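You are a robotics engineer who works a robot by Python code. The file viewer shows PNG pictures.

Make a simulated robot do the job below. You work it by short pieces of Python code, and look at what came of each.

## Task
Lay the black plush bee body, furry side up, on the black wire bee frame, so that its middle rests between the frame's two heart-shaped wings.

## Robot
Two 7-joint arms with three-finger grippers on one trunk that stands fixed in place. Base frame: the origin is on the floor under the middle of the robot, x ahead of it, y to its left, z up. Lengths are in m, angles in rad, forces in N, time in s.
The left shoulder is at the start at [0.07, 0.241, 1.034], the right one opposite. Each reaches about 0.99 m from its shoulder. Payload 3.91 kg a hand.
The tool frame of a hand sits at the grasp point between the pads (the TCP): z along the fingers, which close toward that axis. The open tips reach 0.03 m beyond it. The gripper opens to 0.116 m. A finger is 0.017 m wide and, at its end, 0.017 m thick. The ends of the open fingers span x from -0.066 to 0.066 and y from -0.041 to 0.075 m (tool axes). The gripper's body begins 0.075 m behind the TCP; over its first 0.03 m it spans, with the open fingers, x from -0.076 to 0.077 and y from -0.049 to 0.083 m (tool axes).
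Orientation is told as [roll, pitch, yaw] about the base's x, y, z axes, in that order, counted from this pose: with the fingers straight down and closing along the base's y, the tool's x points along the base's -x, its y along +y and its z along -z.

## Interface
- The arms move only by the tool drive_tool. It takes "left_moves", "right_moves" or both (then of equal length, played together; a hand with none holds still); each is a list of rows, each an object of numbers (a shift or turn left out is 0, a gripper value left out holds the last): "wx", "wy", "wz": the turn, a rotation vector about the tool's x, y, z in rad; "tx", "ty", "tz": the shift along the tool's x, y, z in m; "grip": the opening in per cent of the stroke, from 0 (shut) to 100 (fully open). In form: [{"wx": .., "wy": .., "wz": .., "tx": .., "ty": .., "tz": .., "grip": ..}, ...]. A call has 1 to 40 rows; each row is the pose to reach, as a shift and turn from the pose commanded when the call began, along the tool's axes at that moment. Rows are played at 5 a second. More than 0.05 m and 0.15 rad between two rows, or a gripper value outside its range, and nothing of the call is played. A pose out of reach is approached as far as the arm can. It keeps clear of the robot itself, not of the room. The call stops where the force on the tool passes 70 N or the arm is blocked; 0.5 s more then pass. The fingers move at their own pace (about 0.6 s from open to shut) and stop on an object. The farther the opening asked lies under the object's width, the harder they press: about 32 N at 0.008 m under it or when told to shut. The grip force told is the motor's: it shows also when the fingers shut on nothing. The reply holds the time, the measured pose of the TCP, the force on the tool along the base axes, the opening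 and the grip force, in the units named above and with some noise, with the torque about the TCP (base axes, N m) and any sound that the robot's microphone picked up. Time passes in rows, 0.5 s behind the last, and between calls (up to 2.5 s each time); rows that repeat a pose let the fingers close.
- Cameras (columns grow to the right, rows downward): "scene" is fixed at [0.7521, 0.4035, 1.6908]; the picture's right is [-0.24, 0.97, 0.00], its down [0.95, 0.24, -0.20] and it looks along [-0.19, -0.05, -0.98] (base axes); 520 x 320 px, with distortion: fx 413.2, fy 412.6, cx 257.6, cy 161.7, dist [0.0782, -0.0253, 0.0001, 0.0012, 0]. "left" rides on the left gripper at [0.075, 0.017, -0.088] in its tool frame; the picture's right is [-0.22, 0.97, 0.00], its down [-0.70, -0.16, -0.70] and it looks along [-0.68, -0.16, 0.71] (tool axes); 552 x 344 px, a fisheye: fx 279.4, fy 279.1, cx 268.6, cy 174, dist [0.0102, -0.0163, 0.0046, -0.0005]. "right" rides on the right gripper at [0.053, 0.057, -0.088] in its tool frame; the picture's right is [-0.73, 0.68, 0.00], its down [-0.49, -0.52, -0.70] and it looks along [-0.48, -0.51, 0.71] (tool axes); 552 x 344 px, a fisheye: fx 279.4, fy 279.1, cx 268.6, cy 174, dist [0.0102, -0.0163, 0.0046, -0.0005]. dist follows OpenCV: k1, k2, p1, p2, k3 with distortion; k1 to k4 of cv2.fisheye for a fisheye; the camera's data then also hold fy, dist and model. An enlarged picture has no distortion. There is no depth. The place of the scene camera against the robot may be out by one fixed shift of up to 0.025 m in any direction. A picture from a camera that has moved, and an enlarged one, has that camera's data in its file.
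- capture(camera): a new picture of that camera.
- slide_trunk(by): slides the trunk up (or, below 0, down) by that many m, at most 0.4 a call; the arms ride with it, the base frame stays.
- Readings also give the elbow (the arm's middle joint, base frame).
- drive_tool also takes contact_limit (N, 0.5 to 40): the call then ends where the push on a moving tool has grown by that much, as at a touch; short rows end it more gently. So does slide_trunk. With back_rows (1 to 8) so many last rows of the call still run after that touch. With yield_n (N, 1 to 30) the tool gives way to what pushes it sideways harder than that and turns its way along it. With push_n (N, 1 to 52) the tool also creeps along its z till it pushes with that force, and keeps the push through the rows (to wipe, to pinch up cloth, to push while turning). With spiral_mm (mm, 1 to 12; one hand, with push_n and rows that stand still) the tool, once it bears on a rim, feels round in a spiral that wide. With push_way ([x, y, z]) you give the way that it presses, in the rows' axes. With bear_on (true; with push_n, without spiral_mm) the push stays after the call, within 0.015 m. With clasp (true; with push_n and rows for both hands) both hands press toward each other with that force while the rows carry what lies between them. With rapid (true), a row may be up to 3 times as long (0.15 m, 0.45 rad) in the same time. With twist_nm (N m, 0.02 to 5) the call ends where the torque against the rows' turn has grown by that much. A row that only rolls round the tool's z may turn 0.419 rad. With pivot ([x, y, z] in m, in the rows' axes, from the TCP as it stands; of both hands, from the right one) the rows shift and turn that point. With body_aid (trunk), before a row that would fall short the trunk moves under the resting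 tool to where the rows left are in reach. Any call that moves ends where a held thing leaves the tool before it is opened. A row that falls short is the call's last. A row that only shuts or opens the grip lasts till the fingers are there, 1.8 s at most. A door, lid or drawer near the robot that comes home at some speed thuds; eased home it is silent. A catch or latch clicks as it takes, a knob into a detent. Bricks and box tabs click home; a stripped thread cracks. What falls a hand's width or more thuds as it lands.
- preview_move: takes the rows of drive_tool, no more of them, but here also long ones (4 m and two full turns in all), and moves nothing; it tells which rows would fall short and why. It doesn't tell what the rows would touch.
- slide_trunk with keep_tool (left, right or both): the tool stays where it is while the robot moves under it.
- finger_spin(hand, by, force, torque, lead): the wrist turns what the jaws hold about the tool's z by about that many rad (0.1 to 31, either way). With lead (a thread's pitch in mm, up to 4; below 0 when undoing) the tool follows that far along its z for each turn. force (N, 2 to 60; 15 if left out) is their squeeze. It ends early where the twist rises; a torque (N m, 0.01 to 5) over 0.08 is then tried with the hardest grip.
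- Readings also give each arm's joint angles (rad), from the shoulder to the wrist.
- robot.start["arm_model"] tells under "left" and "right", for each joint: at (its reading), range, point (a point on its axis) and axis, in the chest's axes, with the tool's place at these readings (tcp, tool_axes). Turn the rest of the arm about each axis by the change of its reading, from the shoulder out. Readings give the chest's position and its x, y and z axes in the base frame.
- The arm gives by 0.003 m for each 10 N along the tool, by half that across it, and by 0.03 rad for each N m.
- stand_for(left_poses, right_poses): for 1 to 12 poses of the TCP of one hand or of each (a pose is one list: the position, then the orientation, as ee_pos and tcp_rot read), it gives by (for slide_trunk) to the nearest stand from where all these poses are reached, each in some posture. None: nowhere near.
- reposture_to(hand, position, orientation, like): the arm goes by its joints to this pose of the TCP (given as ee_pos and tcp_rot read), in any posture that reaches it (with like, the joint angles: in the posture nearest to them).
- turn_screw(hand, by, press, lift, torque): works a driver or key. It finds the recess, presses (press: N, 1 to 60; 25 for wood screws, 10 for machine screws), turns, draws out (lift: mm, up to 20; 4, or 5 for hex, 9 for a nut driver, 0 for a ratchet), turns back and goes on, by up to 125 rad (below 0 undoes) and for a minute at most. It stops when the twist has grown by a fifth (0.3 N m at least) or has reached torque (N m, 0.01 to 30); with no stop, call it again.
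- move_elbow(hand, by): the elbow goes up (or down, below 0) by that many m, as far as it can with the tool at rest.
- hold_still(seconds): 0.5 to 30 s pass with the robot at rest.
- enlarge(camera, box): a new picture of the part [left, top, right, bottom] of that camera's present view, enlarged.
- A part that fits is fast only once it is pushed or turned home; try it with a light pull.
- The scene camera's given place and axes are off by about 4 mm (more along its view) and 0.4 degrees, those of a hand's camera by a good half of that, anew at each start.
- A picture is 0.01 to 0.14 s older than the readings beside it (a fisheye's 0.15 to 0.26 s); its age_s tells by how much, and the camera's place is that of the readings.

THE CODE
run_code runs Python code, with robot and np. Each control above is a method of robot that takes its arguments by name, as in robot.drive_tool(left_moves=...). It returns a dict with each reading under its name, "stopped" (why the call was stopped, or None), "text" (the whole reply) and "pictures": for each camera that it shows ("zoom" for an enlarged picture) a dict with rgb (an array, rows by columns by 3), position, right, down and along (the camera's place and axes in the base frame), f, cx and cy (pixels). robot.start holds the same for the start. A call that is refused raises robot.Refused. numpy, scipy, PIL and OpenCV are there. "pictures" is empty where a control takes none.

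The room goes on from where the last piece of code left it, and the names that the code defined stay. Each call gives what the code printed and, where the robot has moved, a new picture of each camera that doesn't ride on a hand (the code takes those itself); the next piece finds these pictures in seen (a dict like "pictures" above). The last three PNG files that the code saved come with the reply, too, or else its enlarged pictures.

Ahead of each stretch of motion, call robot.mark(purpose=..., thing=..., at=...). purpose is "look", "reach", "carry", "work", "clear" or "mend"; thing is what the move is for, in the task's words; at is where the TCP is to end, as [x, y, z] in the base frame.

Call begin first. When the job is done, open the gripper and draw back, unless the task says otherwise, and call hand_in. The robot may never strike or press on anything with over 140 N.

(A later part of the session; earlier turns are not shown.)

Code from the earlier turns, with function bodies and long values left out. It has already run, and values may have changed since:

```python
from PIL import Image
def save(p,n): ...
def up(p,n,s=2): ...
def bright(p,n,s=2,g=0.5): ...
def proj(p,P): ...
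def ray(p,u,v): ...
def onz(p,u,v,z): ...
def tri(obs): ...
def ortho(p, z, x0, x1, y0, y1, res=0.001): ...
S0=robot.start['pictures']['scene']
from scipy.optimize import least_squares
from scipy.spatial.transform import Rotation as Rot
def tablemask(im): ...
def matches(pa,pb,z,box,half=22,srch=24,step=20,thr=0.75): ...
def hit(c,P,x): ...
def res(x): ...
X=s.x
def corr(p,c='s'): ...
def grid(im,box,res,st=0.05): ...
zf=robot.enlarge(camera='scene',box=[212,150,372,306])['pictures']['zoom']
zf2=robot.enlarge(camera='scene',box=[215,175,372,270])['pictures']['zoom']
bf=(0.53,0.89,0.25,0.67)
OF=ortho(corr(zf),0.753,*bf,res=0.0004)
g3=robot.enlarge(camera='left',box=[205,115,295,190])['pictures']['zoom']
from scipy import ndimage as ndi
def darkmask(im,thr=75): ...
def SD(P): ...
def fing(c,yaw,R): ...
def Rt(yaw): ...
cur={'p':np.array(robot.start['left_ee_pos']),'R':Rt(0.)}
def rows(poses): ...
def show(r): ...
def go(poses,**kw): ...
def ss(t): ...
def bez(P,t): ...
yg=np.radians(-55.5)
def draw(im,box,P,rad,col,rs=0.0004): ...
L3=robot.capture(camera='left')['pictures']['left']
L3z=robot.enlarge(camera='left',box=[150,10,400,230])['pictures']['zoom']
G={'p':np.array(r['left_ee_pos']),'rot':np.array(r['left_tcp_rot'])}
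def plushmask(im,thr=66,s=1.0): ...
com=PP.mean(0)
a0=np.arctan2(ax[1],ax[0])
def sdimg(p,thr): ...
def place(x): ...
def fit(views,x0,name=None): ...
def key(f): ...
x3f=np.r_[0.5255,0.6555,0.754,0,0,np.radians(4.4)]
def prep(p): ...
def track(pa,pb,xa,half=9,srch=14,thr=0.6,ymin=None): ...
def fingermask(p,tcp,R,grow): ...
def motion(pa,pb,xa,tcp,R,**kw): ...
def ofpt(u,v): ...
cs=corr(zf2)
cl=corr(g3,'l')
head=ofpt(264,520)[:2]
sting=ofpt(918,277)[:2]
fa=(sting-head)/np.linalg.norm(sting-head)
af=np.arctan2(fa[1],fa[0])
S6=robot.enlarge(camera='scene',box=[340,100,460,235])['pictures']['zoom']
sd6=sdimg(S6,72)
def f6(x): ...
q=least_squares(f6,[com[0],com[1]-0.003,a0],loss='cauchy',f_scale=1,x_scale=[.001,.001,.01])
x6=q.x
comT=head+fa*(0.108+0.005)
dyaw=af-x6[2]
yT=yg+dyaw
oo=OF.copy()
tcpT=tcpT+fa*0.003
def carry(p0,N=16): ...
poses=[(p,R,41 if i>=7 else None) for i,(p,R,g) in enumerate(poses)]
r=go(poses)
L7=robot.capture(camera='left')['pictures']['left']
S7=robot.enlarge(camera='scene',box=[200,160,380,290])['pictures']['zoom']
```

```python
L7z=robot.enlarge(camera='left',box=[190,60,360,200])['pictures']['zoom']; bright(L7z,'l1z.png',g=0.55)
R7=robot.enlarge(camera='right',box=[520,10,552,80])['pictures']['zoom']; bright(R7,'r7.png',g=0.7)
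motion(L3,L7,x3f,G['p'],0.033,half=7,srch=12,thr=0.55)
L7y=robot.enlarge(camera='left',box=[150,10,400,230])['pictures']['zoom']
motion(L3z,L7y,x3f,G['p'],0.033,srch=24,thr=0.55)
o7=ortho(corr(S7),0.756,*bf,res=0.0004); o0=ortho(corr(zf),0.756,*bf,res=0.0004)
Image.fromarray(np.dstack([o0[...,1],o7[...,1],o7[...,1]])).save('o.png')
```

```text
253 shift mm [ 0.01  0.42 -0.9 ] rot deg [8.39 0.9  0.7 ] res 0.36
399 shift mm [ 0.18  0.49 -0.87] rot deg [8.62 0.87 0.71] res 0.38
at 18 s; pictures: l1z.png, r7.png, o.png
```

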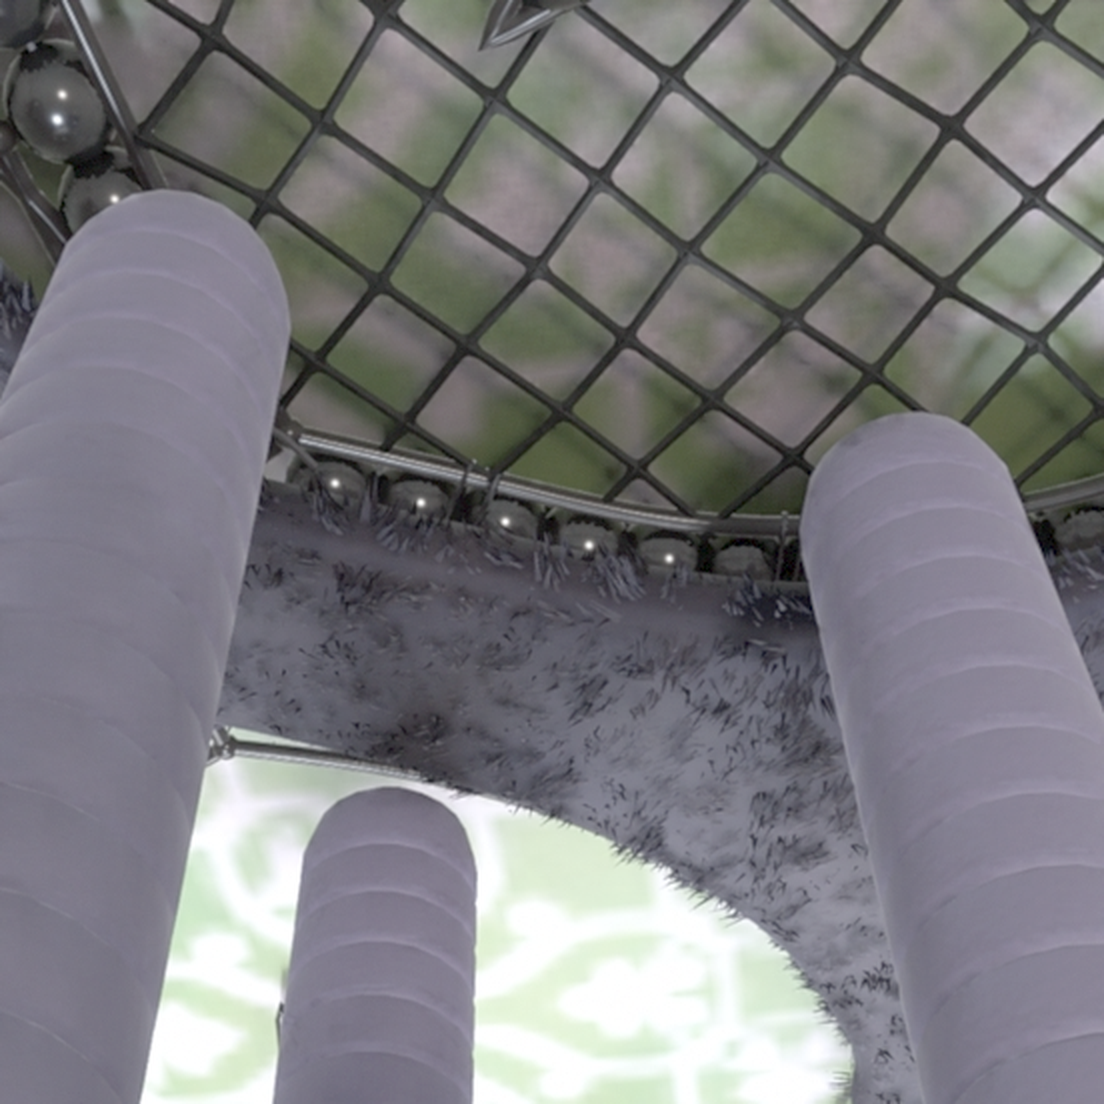

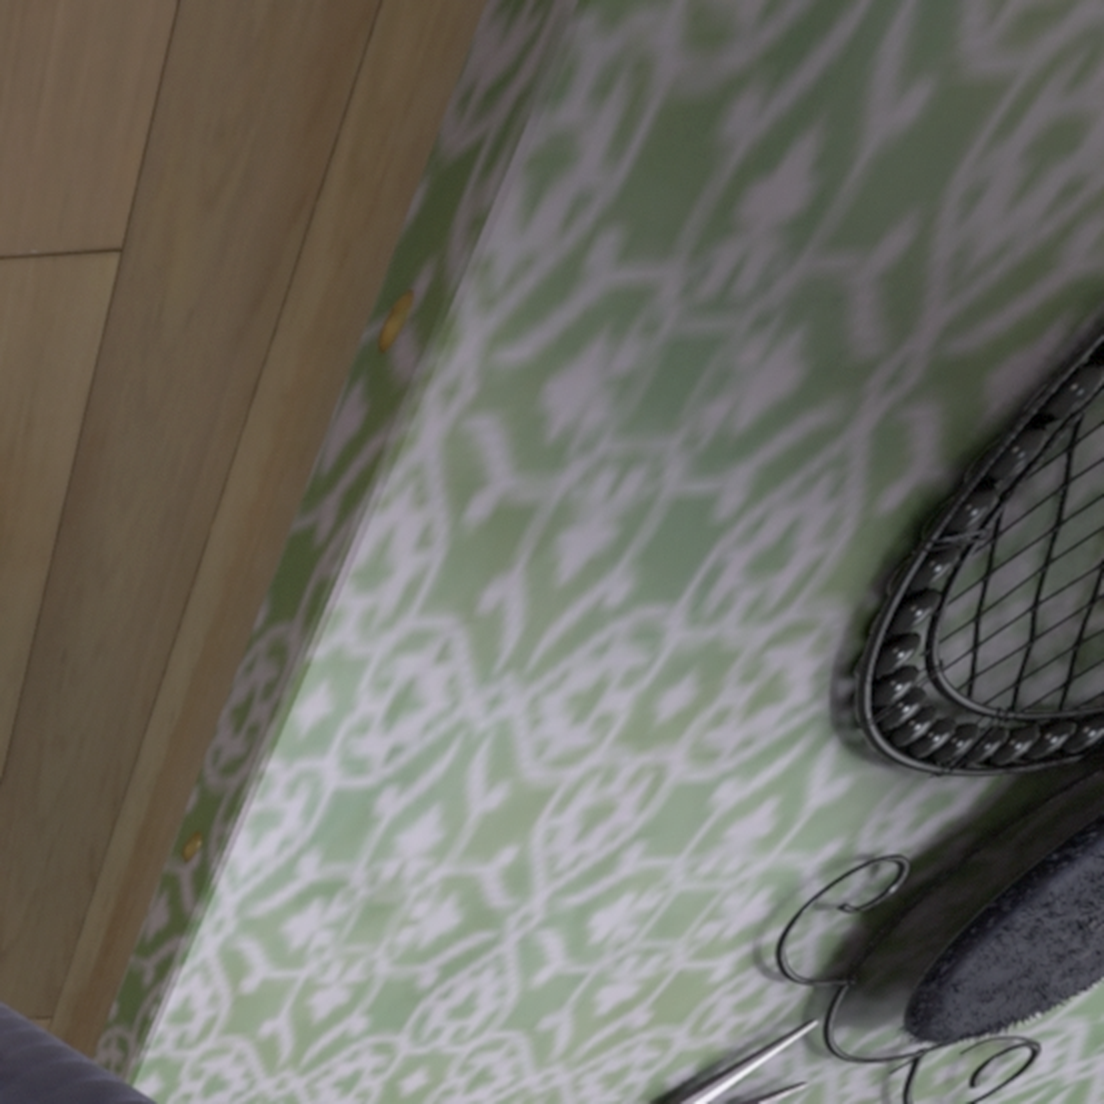

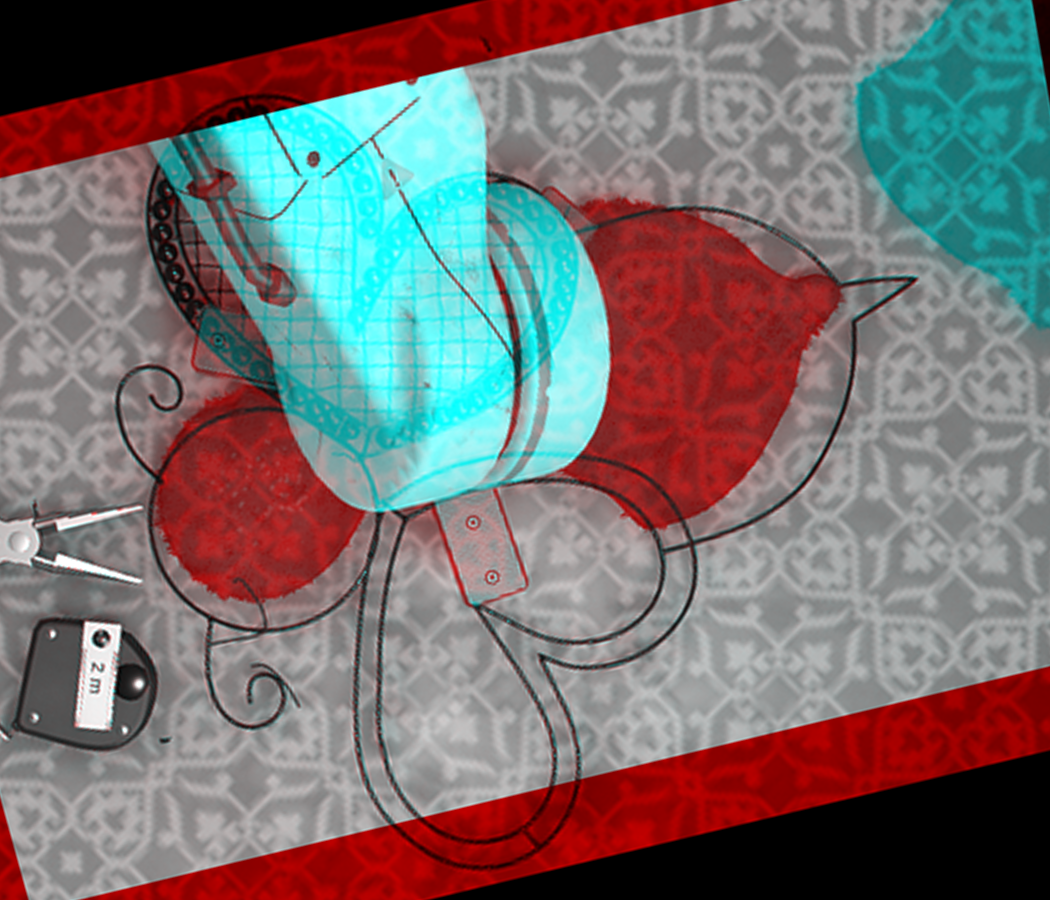

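```python
lat=np.array([fa[1],-fa[0]]); p0=cur['p'].copy(); dxy=lat*0.008+fa*0.002
pT=np.r_[p0[:2]+dxy,0.7935]; yP=0.862+0.012
robot.mark(purpose='carry',thing='black plush bee body',at=[float(v) for v in pT])
poses=[(np.r_[p0[:2]+dxy*0.5,p0[2]],Rt(0.868),None),(np.r_[p0[:2]+dxy*0.95,p0[2]-0.001],Rt(yP),None),(pT,Rt(yP),None)]
r=go(poses)
L8=robot.capture(camera='left')['pictures']['left']; bright(L8,'l1.png',g=0.7)
S8=robot.enlarge(camera='scene',box=[200,160,380,290])['pictures']['zoom']
motion(L3,L8,x3f,G['p'],0.033,half=7,srch=12,thr=0.55)
o8=ortho(corr(S8),0.756,*bf,res=0.0004)
Image.fromarray(np.dstack([o0[...,1],o8[...,1],o8[...,1]])).save('o.png')
```

```text
time: 18.4
left_ee_pos: [0.6996, 0.4217, 0.7968]
left_tcp_rot: [-0.005, -0.004, 0.873]
left_ft_force: [-1.2, -0.7, 5.7]
left_ft_torque: [0.01, 0.06, 0.07]
left_opening: 0.0476
left_grasp_force: 3.0
left_joint angles: [2.155, -0.002, -0.478, 1.274, 0.799, -1.154, 0.632]
left_elbow: [0.3976, 0.2553, 1.2124]
right_ee_pos: [0.4336, 0.0094, 0.9482]
right_tcp_rot: [0.0, 0.003, -0.001]
right_ft_force: [-0.1, 0.2, 0.3]
right_ft_torque: [0.01, -0.01, 0.0]
right_opening: 0.1159
right_grasp_force: 0.1
right_joint angles: [2.206, 0.44, 1.316, 2.016, 1.613, 1.648, -2.189]
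right_elbow: [0.3546, -0.3711, 1.2334]
left joints allow a turn about the tool's z of: [4.538, -2.443]
trunk travel left (down, up): [-0.57, 0.27]
chest position: [0.0035, 0.0009, 1.0327]
chest axes: [[1.0, 0.0, -0.0035], [0.0, 1.0, 0.0], [0.0035, 0.0, 1.0]]
251 shift mm [ 0.09  1.49 -0.53] rot deg [8.88 0.94 0.14] res 0.44
at 18 s; pictures: scene, l1.png, o.png
```

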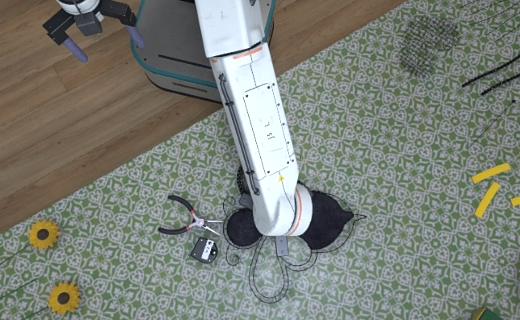

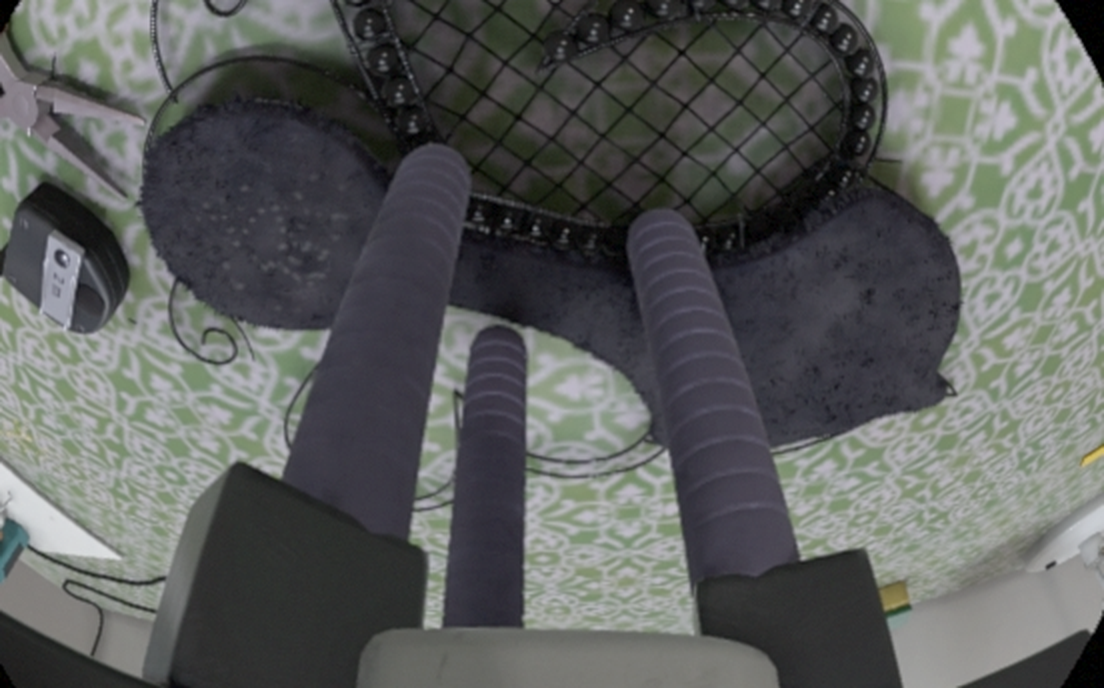

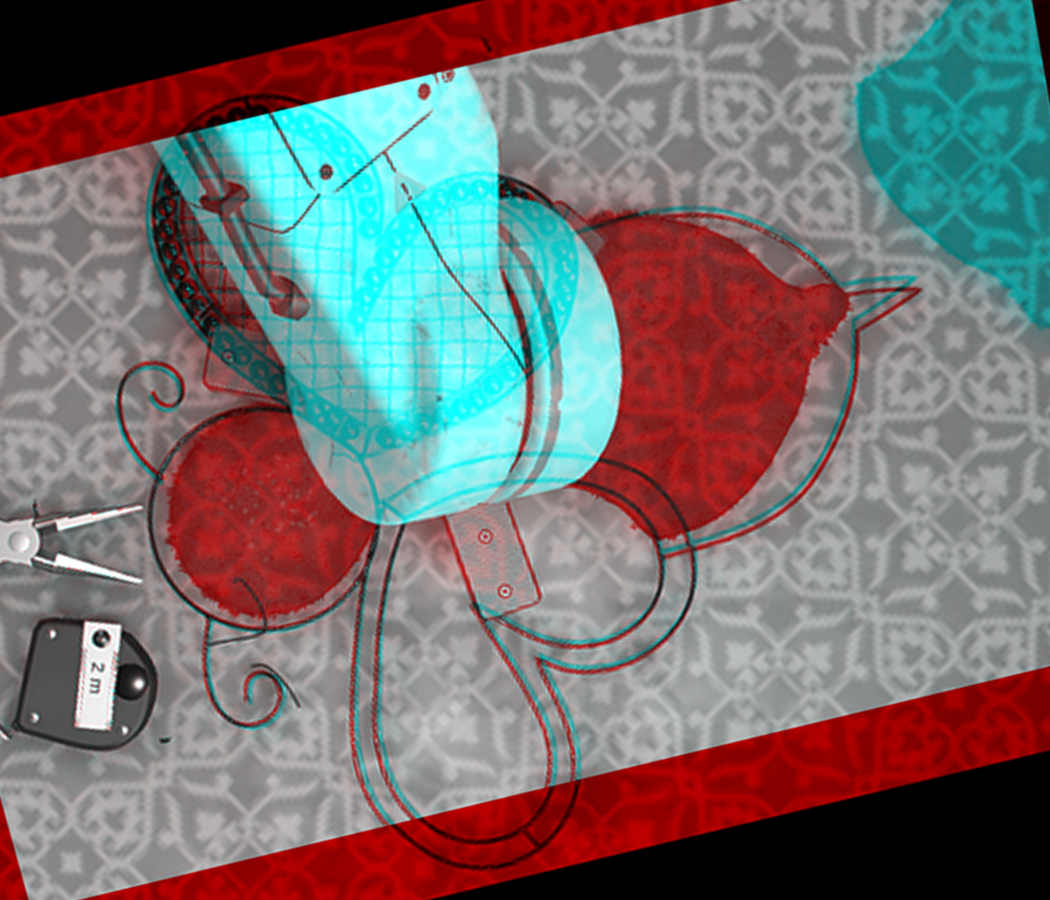

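```python
pE=np.array([0.50,0.56,0.97])
robot.mark(purpose='clear',thing='black plush bee body',at=[float(v) for v in pE])
p0=np.r_[cur['p'][:2],0.7965]
poses=[(np.r_[p0[:2],0.7955],Rt(yP),50),(p0,Rt(yP),58)]
N=13
poses+=[(bez([p0,p0+[0,0,0.07],p0+[0,0,0.15],pE],ss((i/N)**0.85)),Rt(yP),58+42*ss((i-1)/6)) for i in range(1,N+1)]
print(max(np.linalg.norm(a[0]-b[0]) for a,b in zip(poses,poses[1:])))
r=go(poses)
S9=robot.enlarge(camera='scene',box=[212,150,372,306])['pictures']['zoom']; bright(S9,'s2.png',g=0.7)
S9b=robot.enlarge(camera='scene',box=[215,175,372,270])['pictures']['zoom']; bright(S9b,'s3.png',g=0.6)
R9=robot.enlarge(camera='right',box=[520,10,552,80])['pictures']['zoom']; bright(R9,'r7.png',g=0.7)
```

```text
0.04061513373772573
time: 21.8
left_ee_pos: [0.5004, 0.5605, 0.9673]
left_tcp_rot: [-0.001, -0.002, 0.87]
left_ft_force: [0.3, 0.4, -0.1]
left_ft_torque: [-0.01, 0.04, -0.01]
left_opening: 0.1153
left_grasp_force: 0.0
left_joint angles: [2.677, 0.077, -0.759, 1.679, 0.653, -1.271, 0.358]
left_elbow: [0.2552, 0.2917, 1.3538]
right_ee_pos: [0.4346, 0.0102, 0.947]
right_tcp_rot: [-0.002, 0.005, -0.001]
right_ft_force: [-0.2, 0.2, -0.3]
right_ft_torque: [0.01, 0.02, 0.04]
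right_opening: 0.1159
right_grasp_force: 0.2
right_joint angles: [2.206, 0.44, 1.314, 2.014, 1.613, 1.646, -2.192]
right_elbow: [0.3546, -0.3711, 1.2334]
left joints allow a turn about the tool's z of: [3.84, -2.793]
trunk travel left (down, up): [-0.57, 0.27]
chest position: [0.0028, 0.0001, 1.033]
chest axes: [[1.0, -0.0001, -0.0036], [0.0001, 1.0, -0.001], [0.0036, 0.001, 1.0]]
at 22 s; pictures: scene, s2.png, s3.png, r7.png
```

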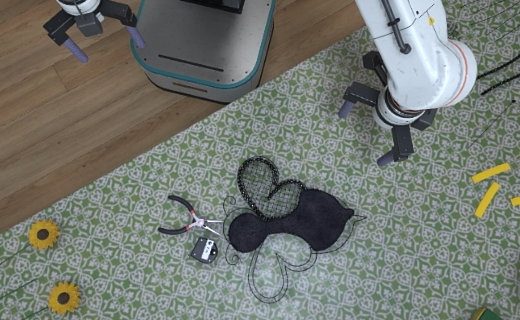

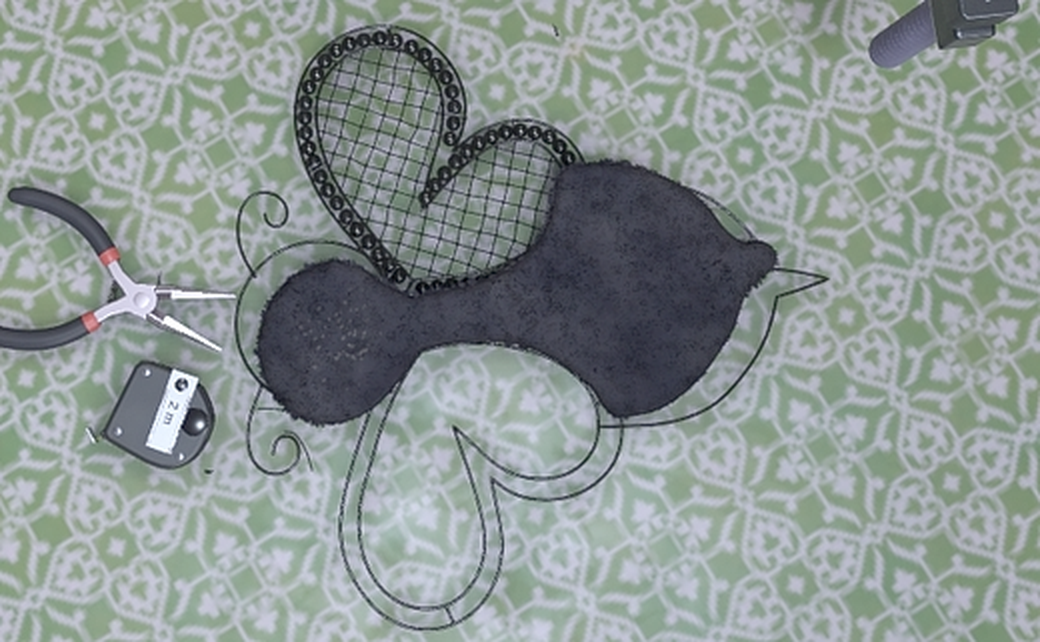

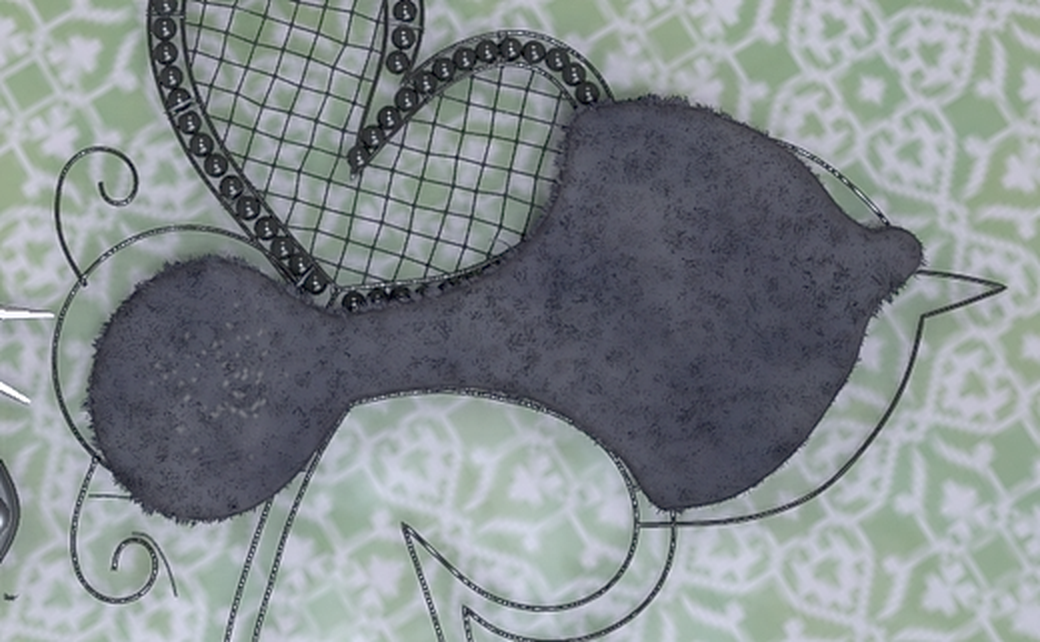

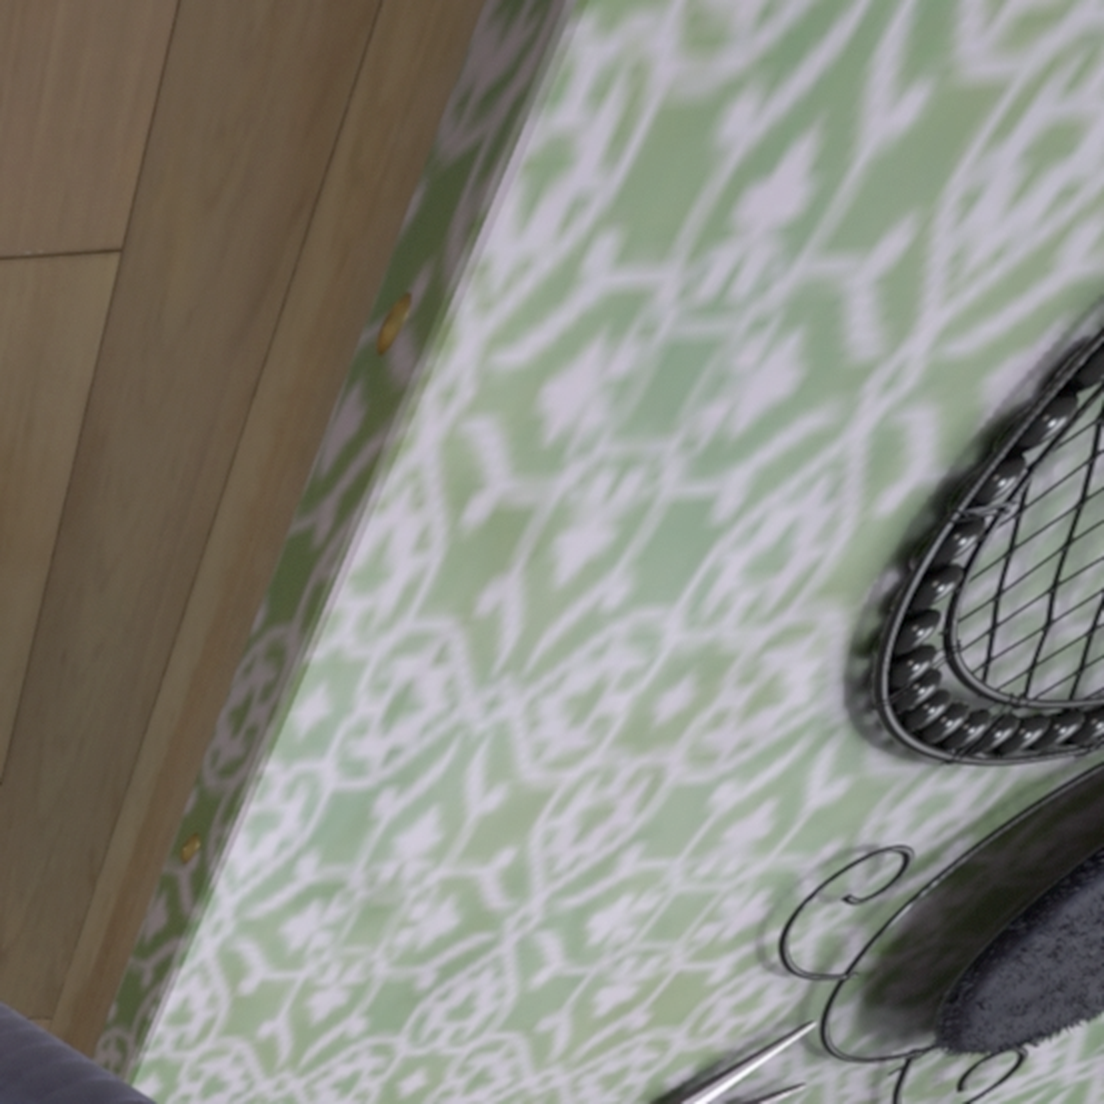

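```python
c9=corr(S9b); sd9=sdimg(S9b,72)
def f9(x):
    uv=proj(c9,place(np.r_[x[:2],0.763,0,0,x[2]])); return ndi.map_coordinates(sd9,[uv[:,1],uv[:,0]],order=1,mode='nearest')
q=least_squares(f9,[*comT,af+0.06],loss='cauchy',f_scale=3,x_scale=[.001,.001,.01])
st=onz(c9,1004/2,287/2,0.753); fa2=(st[:2]-head)/np.linalg.norm(st[:2]-head); lat2=np.array([fa2[1],-fa2[0]])
print('centre along/lateral',(q.x[:2]-head)@fa2,(q.x[:2]-head)@lat2,'angle',np.degrees(q.x[2]-np.arctan2(fa2[1],fa2[0])),'stinger moved',np.linalg.norm(st[:2]-sting))
Sn=robot.capture(camera='scene')['pictures']['scene']
up({'rgb':np.dstack([S0['rgb'][...,1],Sn['rgb'][...,1],Sn['rgb'][...,1]])},'d.png')
L9=robot.capture(camera='left')['pictures']['left']; bright(L9,'l1.png',g=0.7)
```

```text
centre along/lateral 0.11554429459231962 -0.002341831756304833 angle 5.5896655191517315 stinger moved 0.007335276363005612
at 22 s; pictures: d.png, l1.png
```

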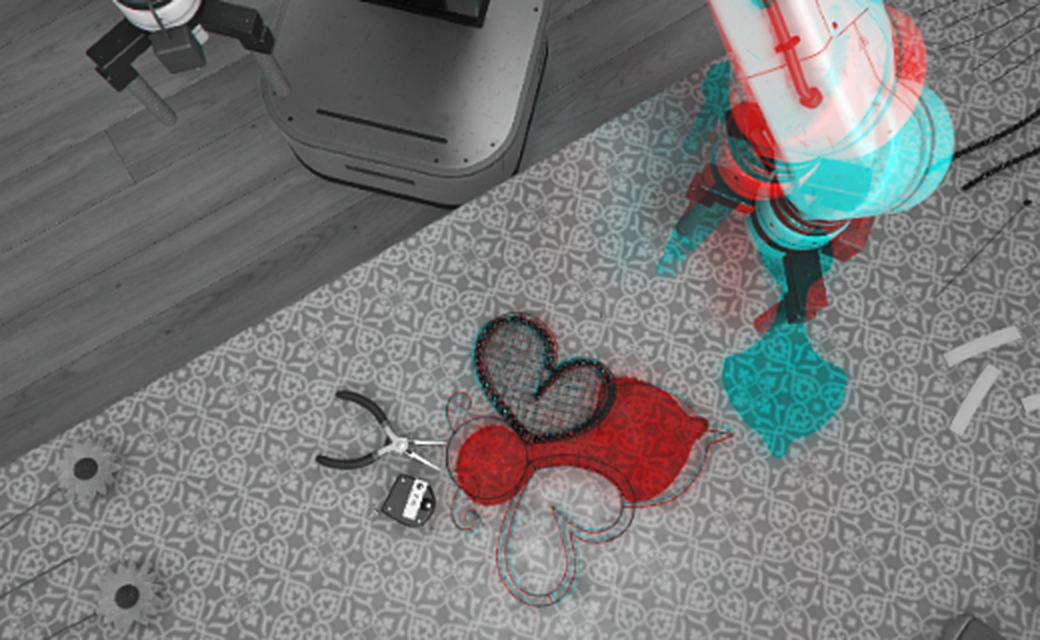

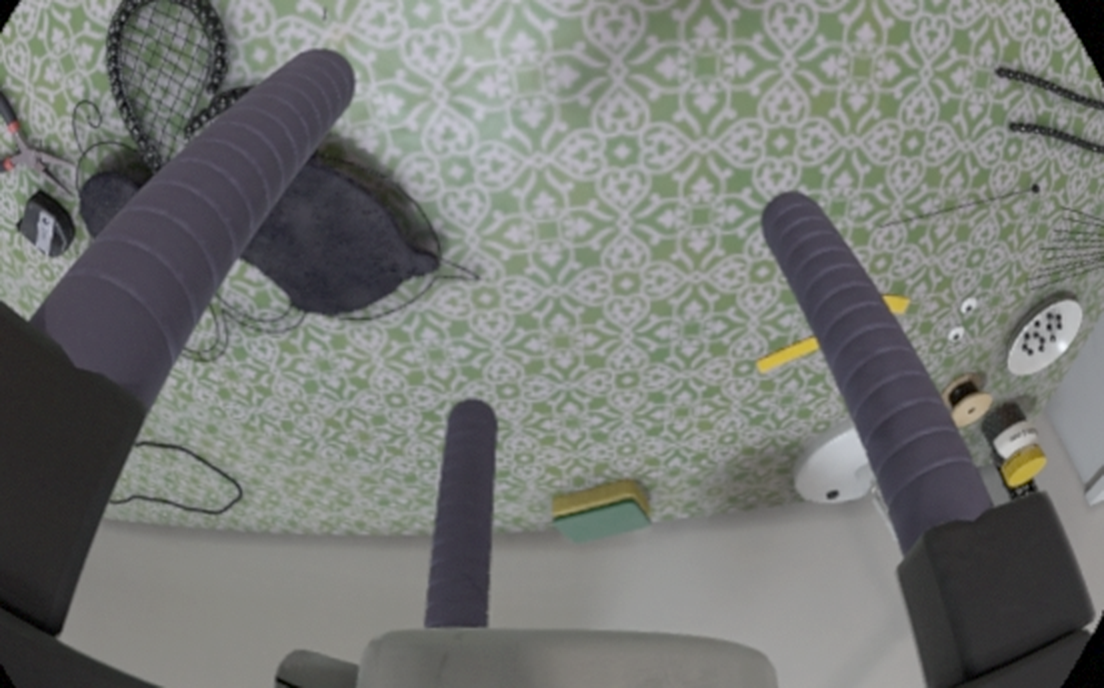

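```python
L9z=robot.enlarge(camera='left',box=[110,55,245,175])['pictures']['zoom']
x9=fit([(c9,72),(L9z,66),(corr(R9,'r'),72)],np.r_[q.x[:2],0.762,0.05,0,q.x[2]],'h')
P=place(x9); print(P[:,2].min(),P[:,2].max())
```

```text
[0.6986 0.4645 0.7641] [  2.3  -0.9 114.5] 6.814925936843275 zmin 0.7603157858525705
0.7603157858525705 0.7677441165392827
at 22 s; pictures: h0.png, h1.png, h2.png
```

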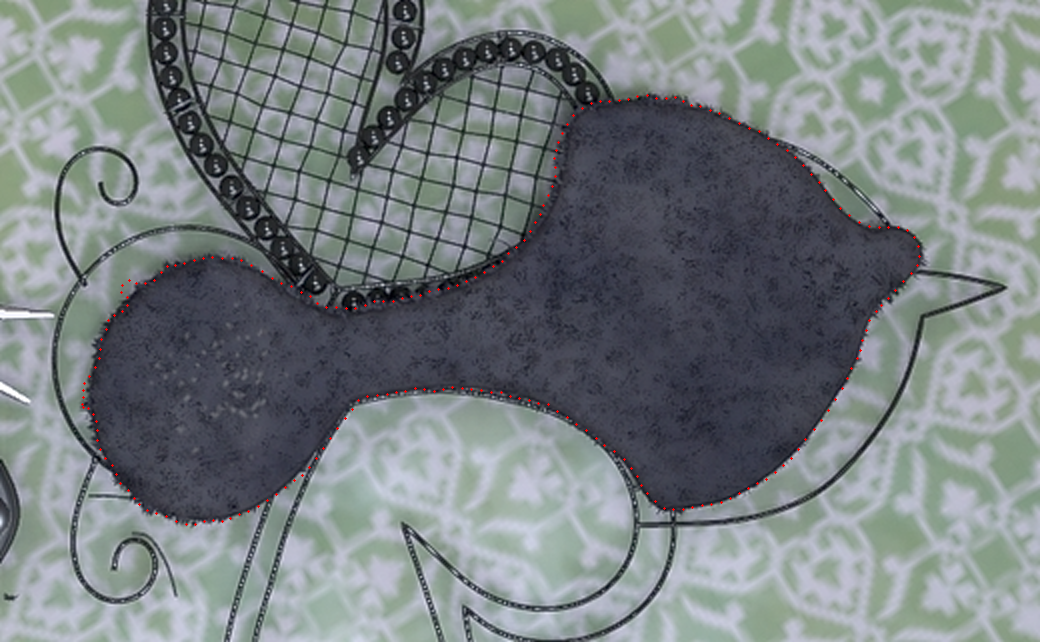

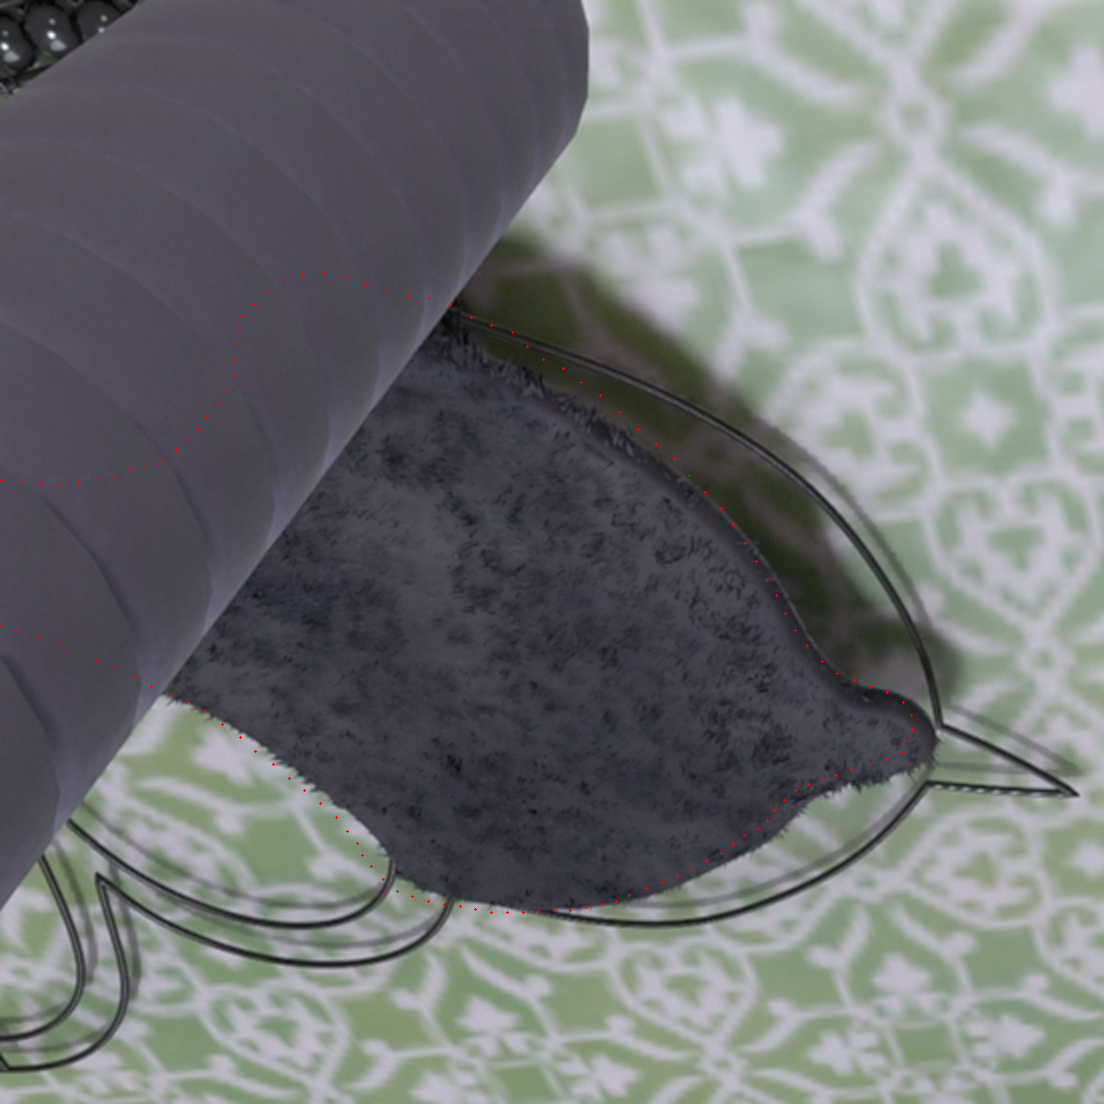

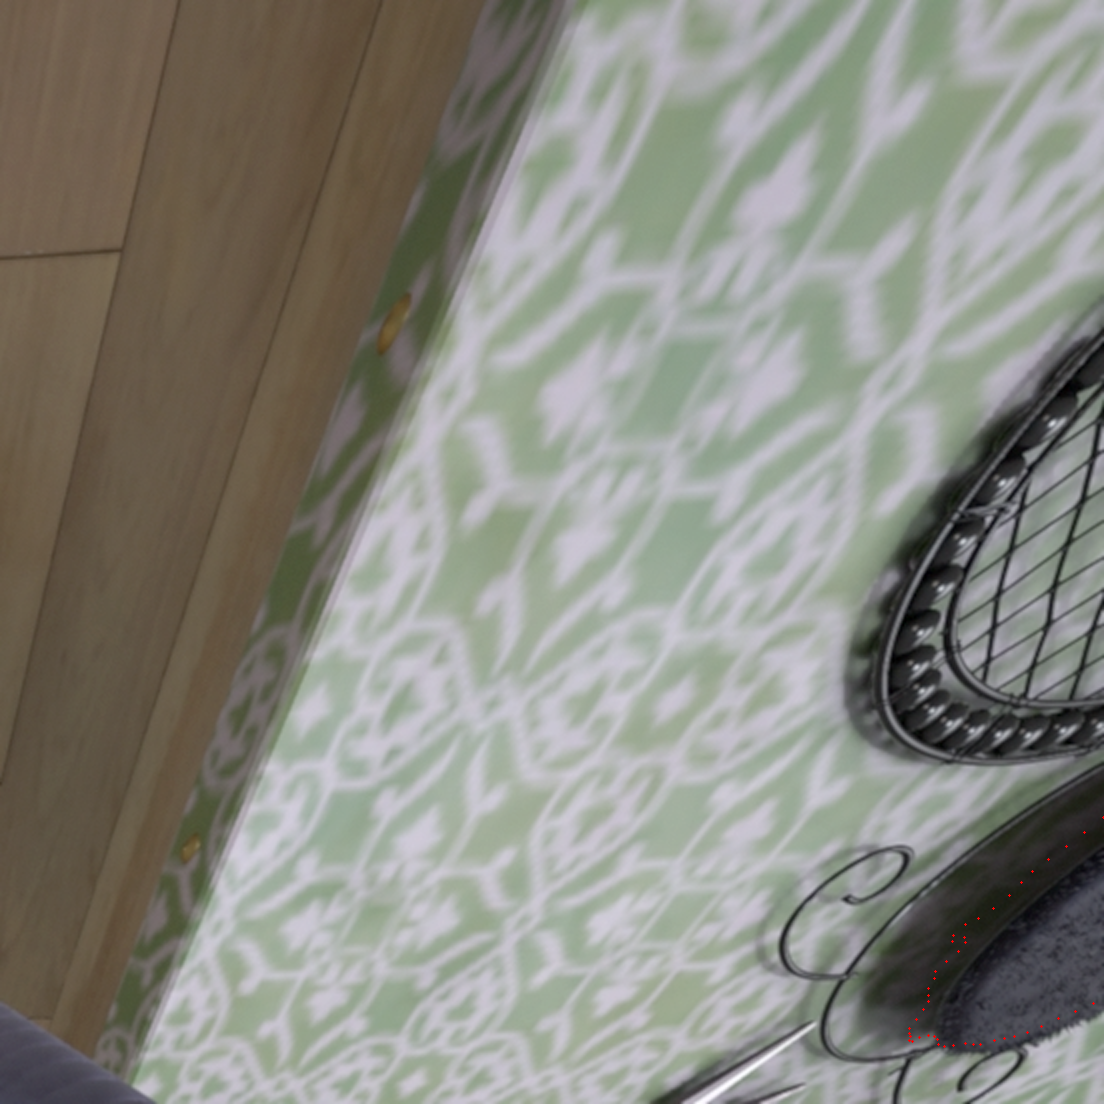

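Request:
hand_in()

```text
Handed in.
```

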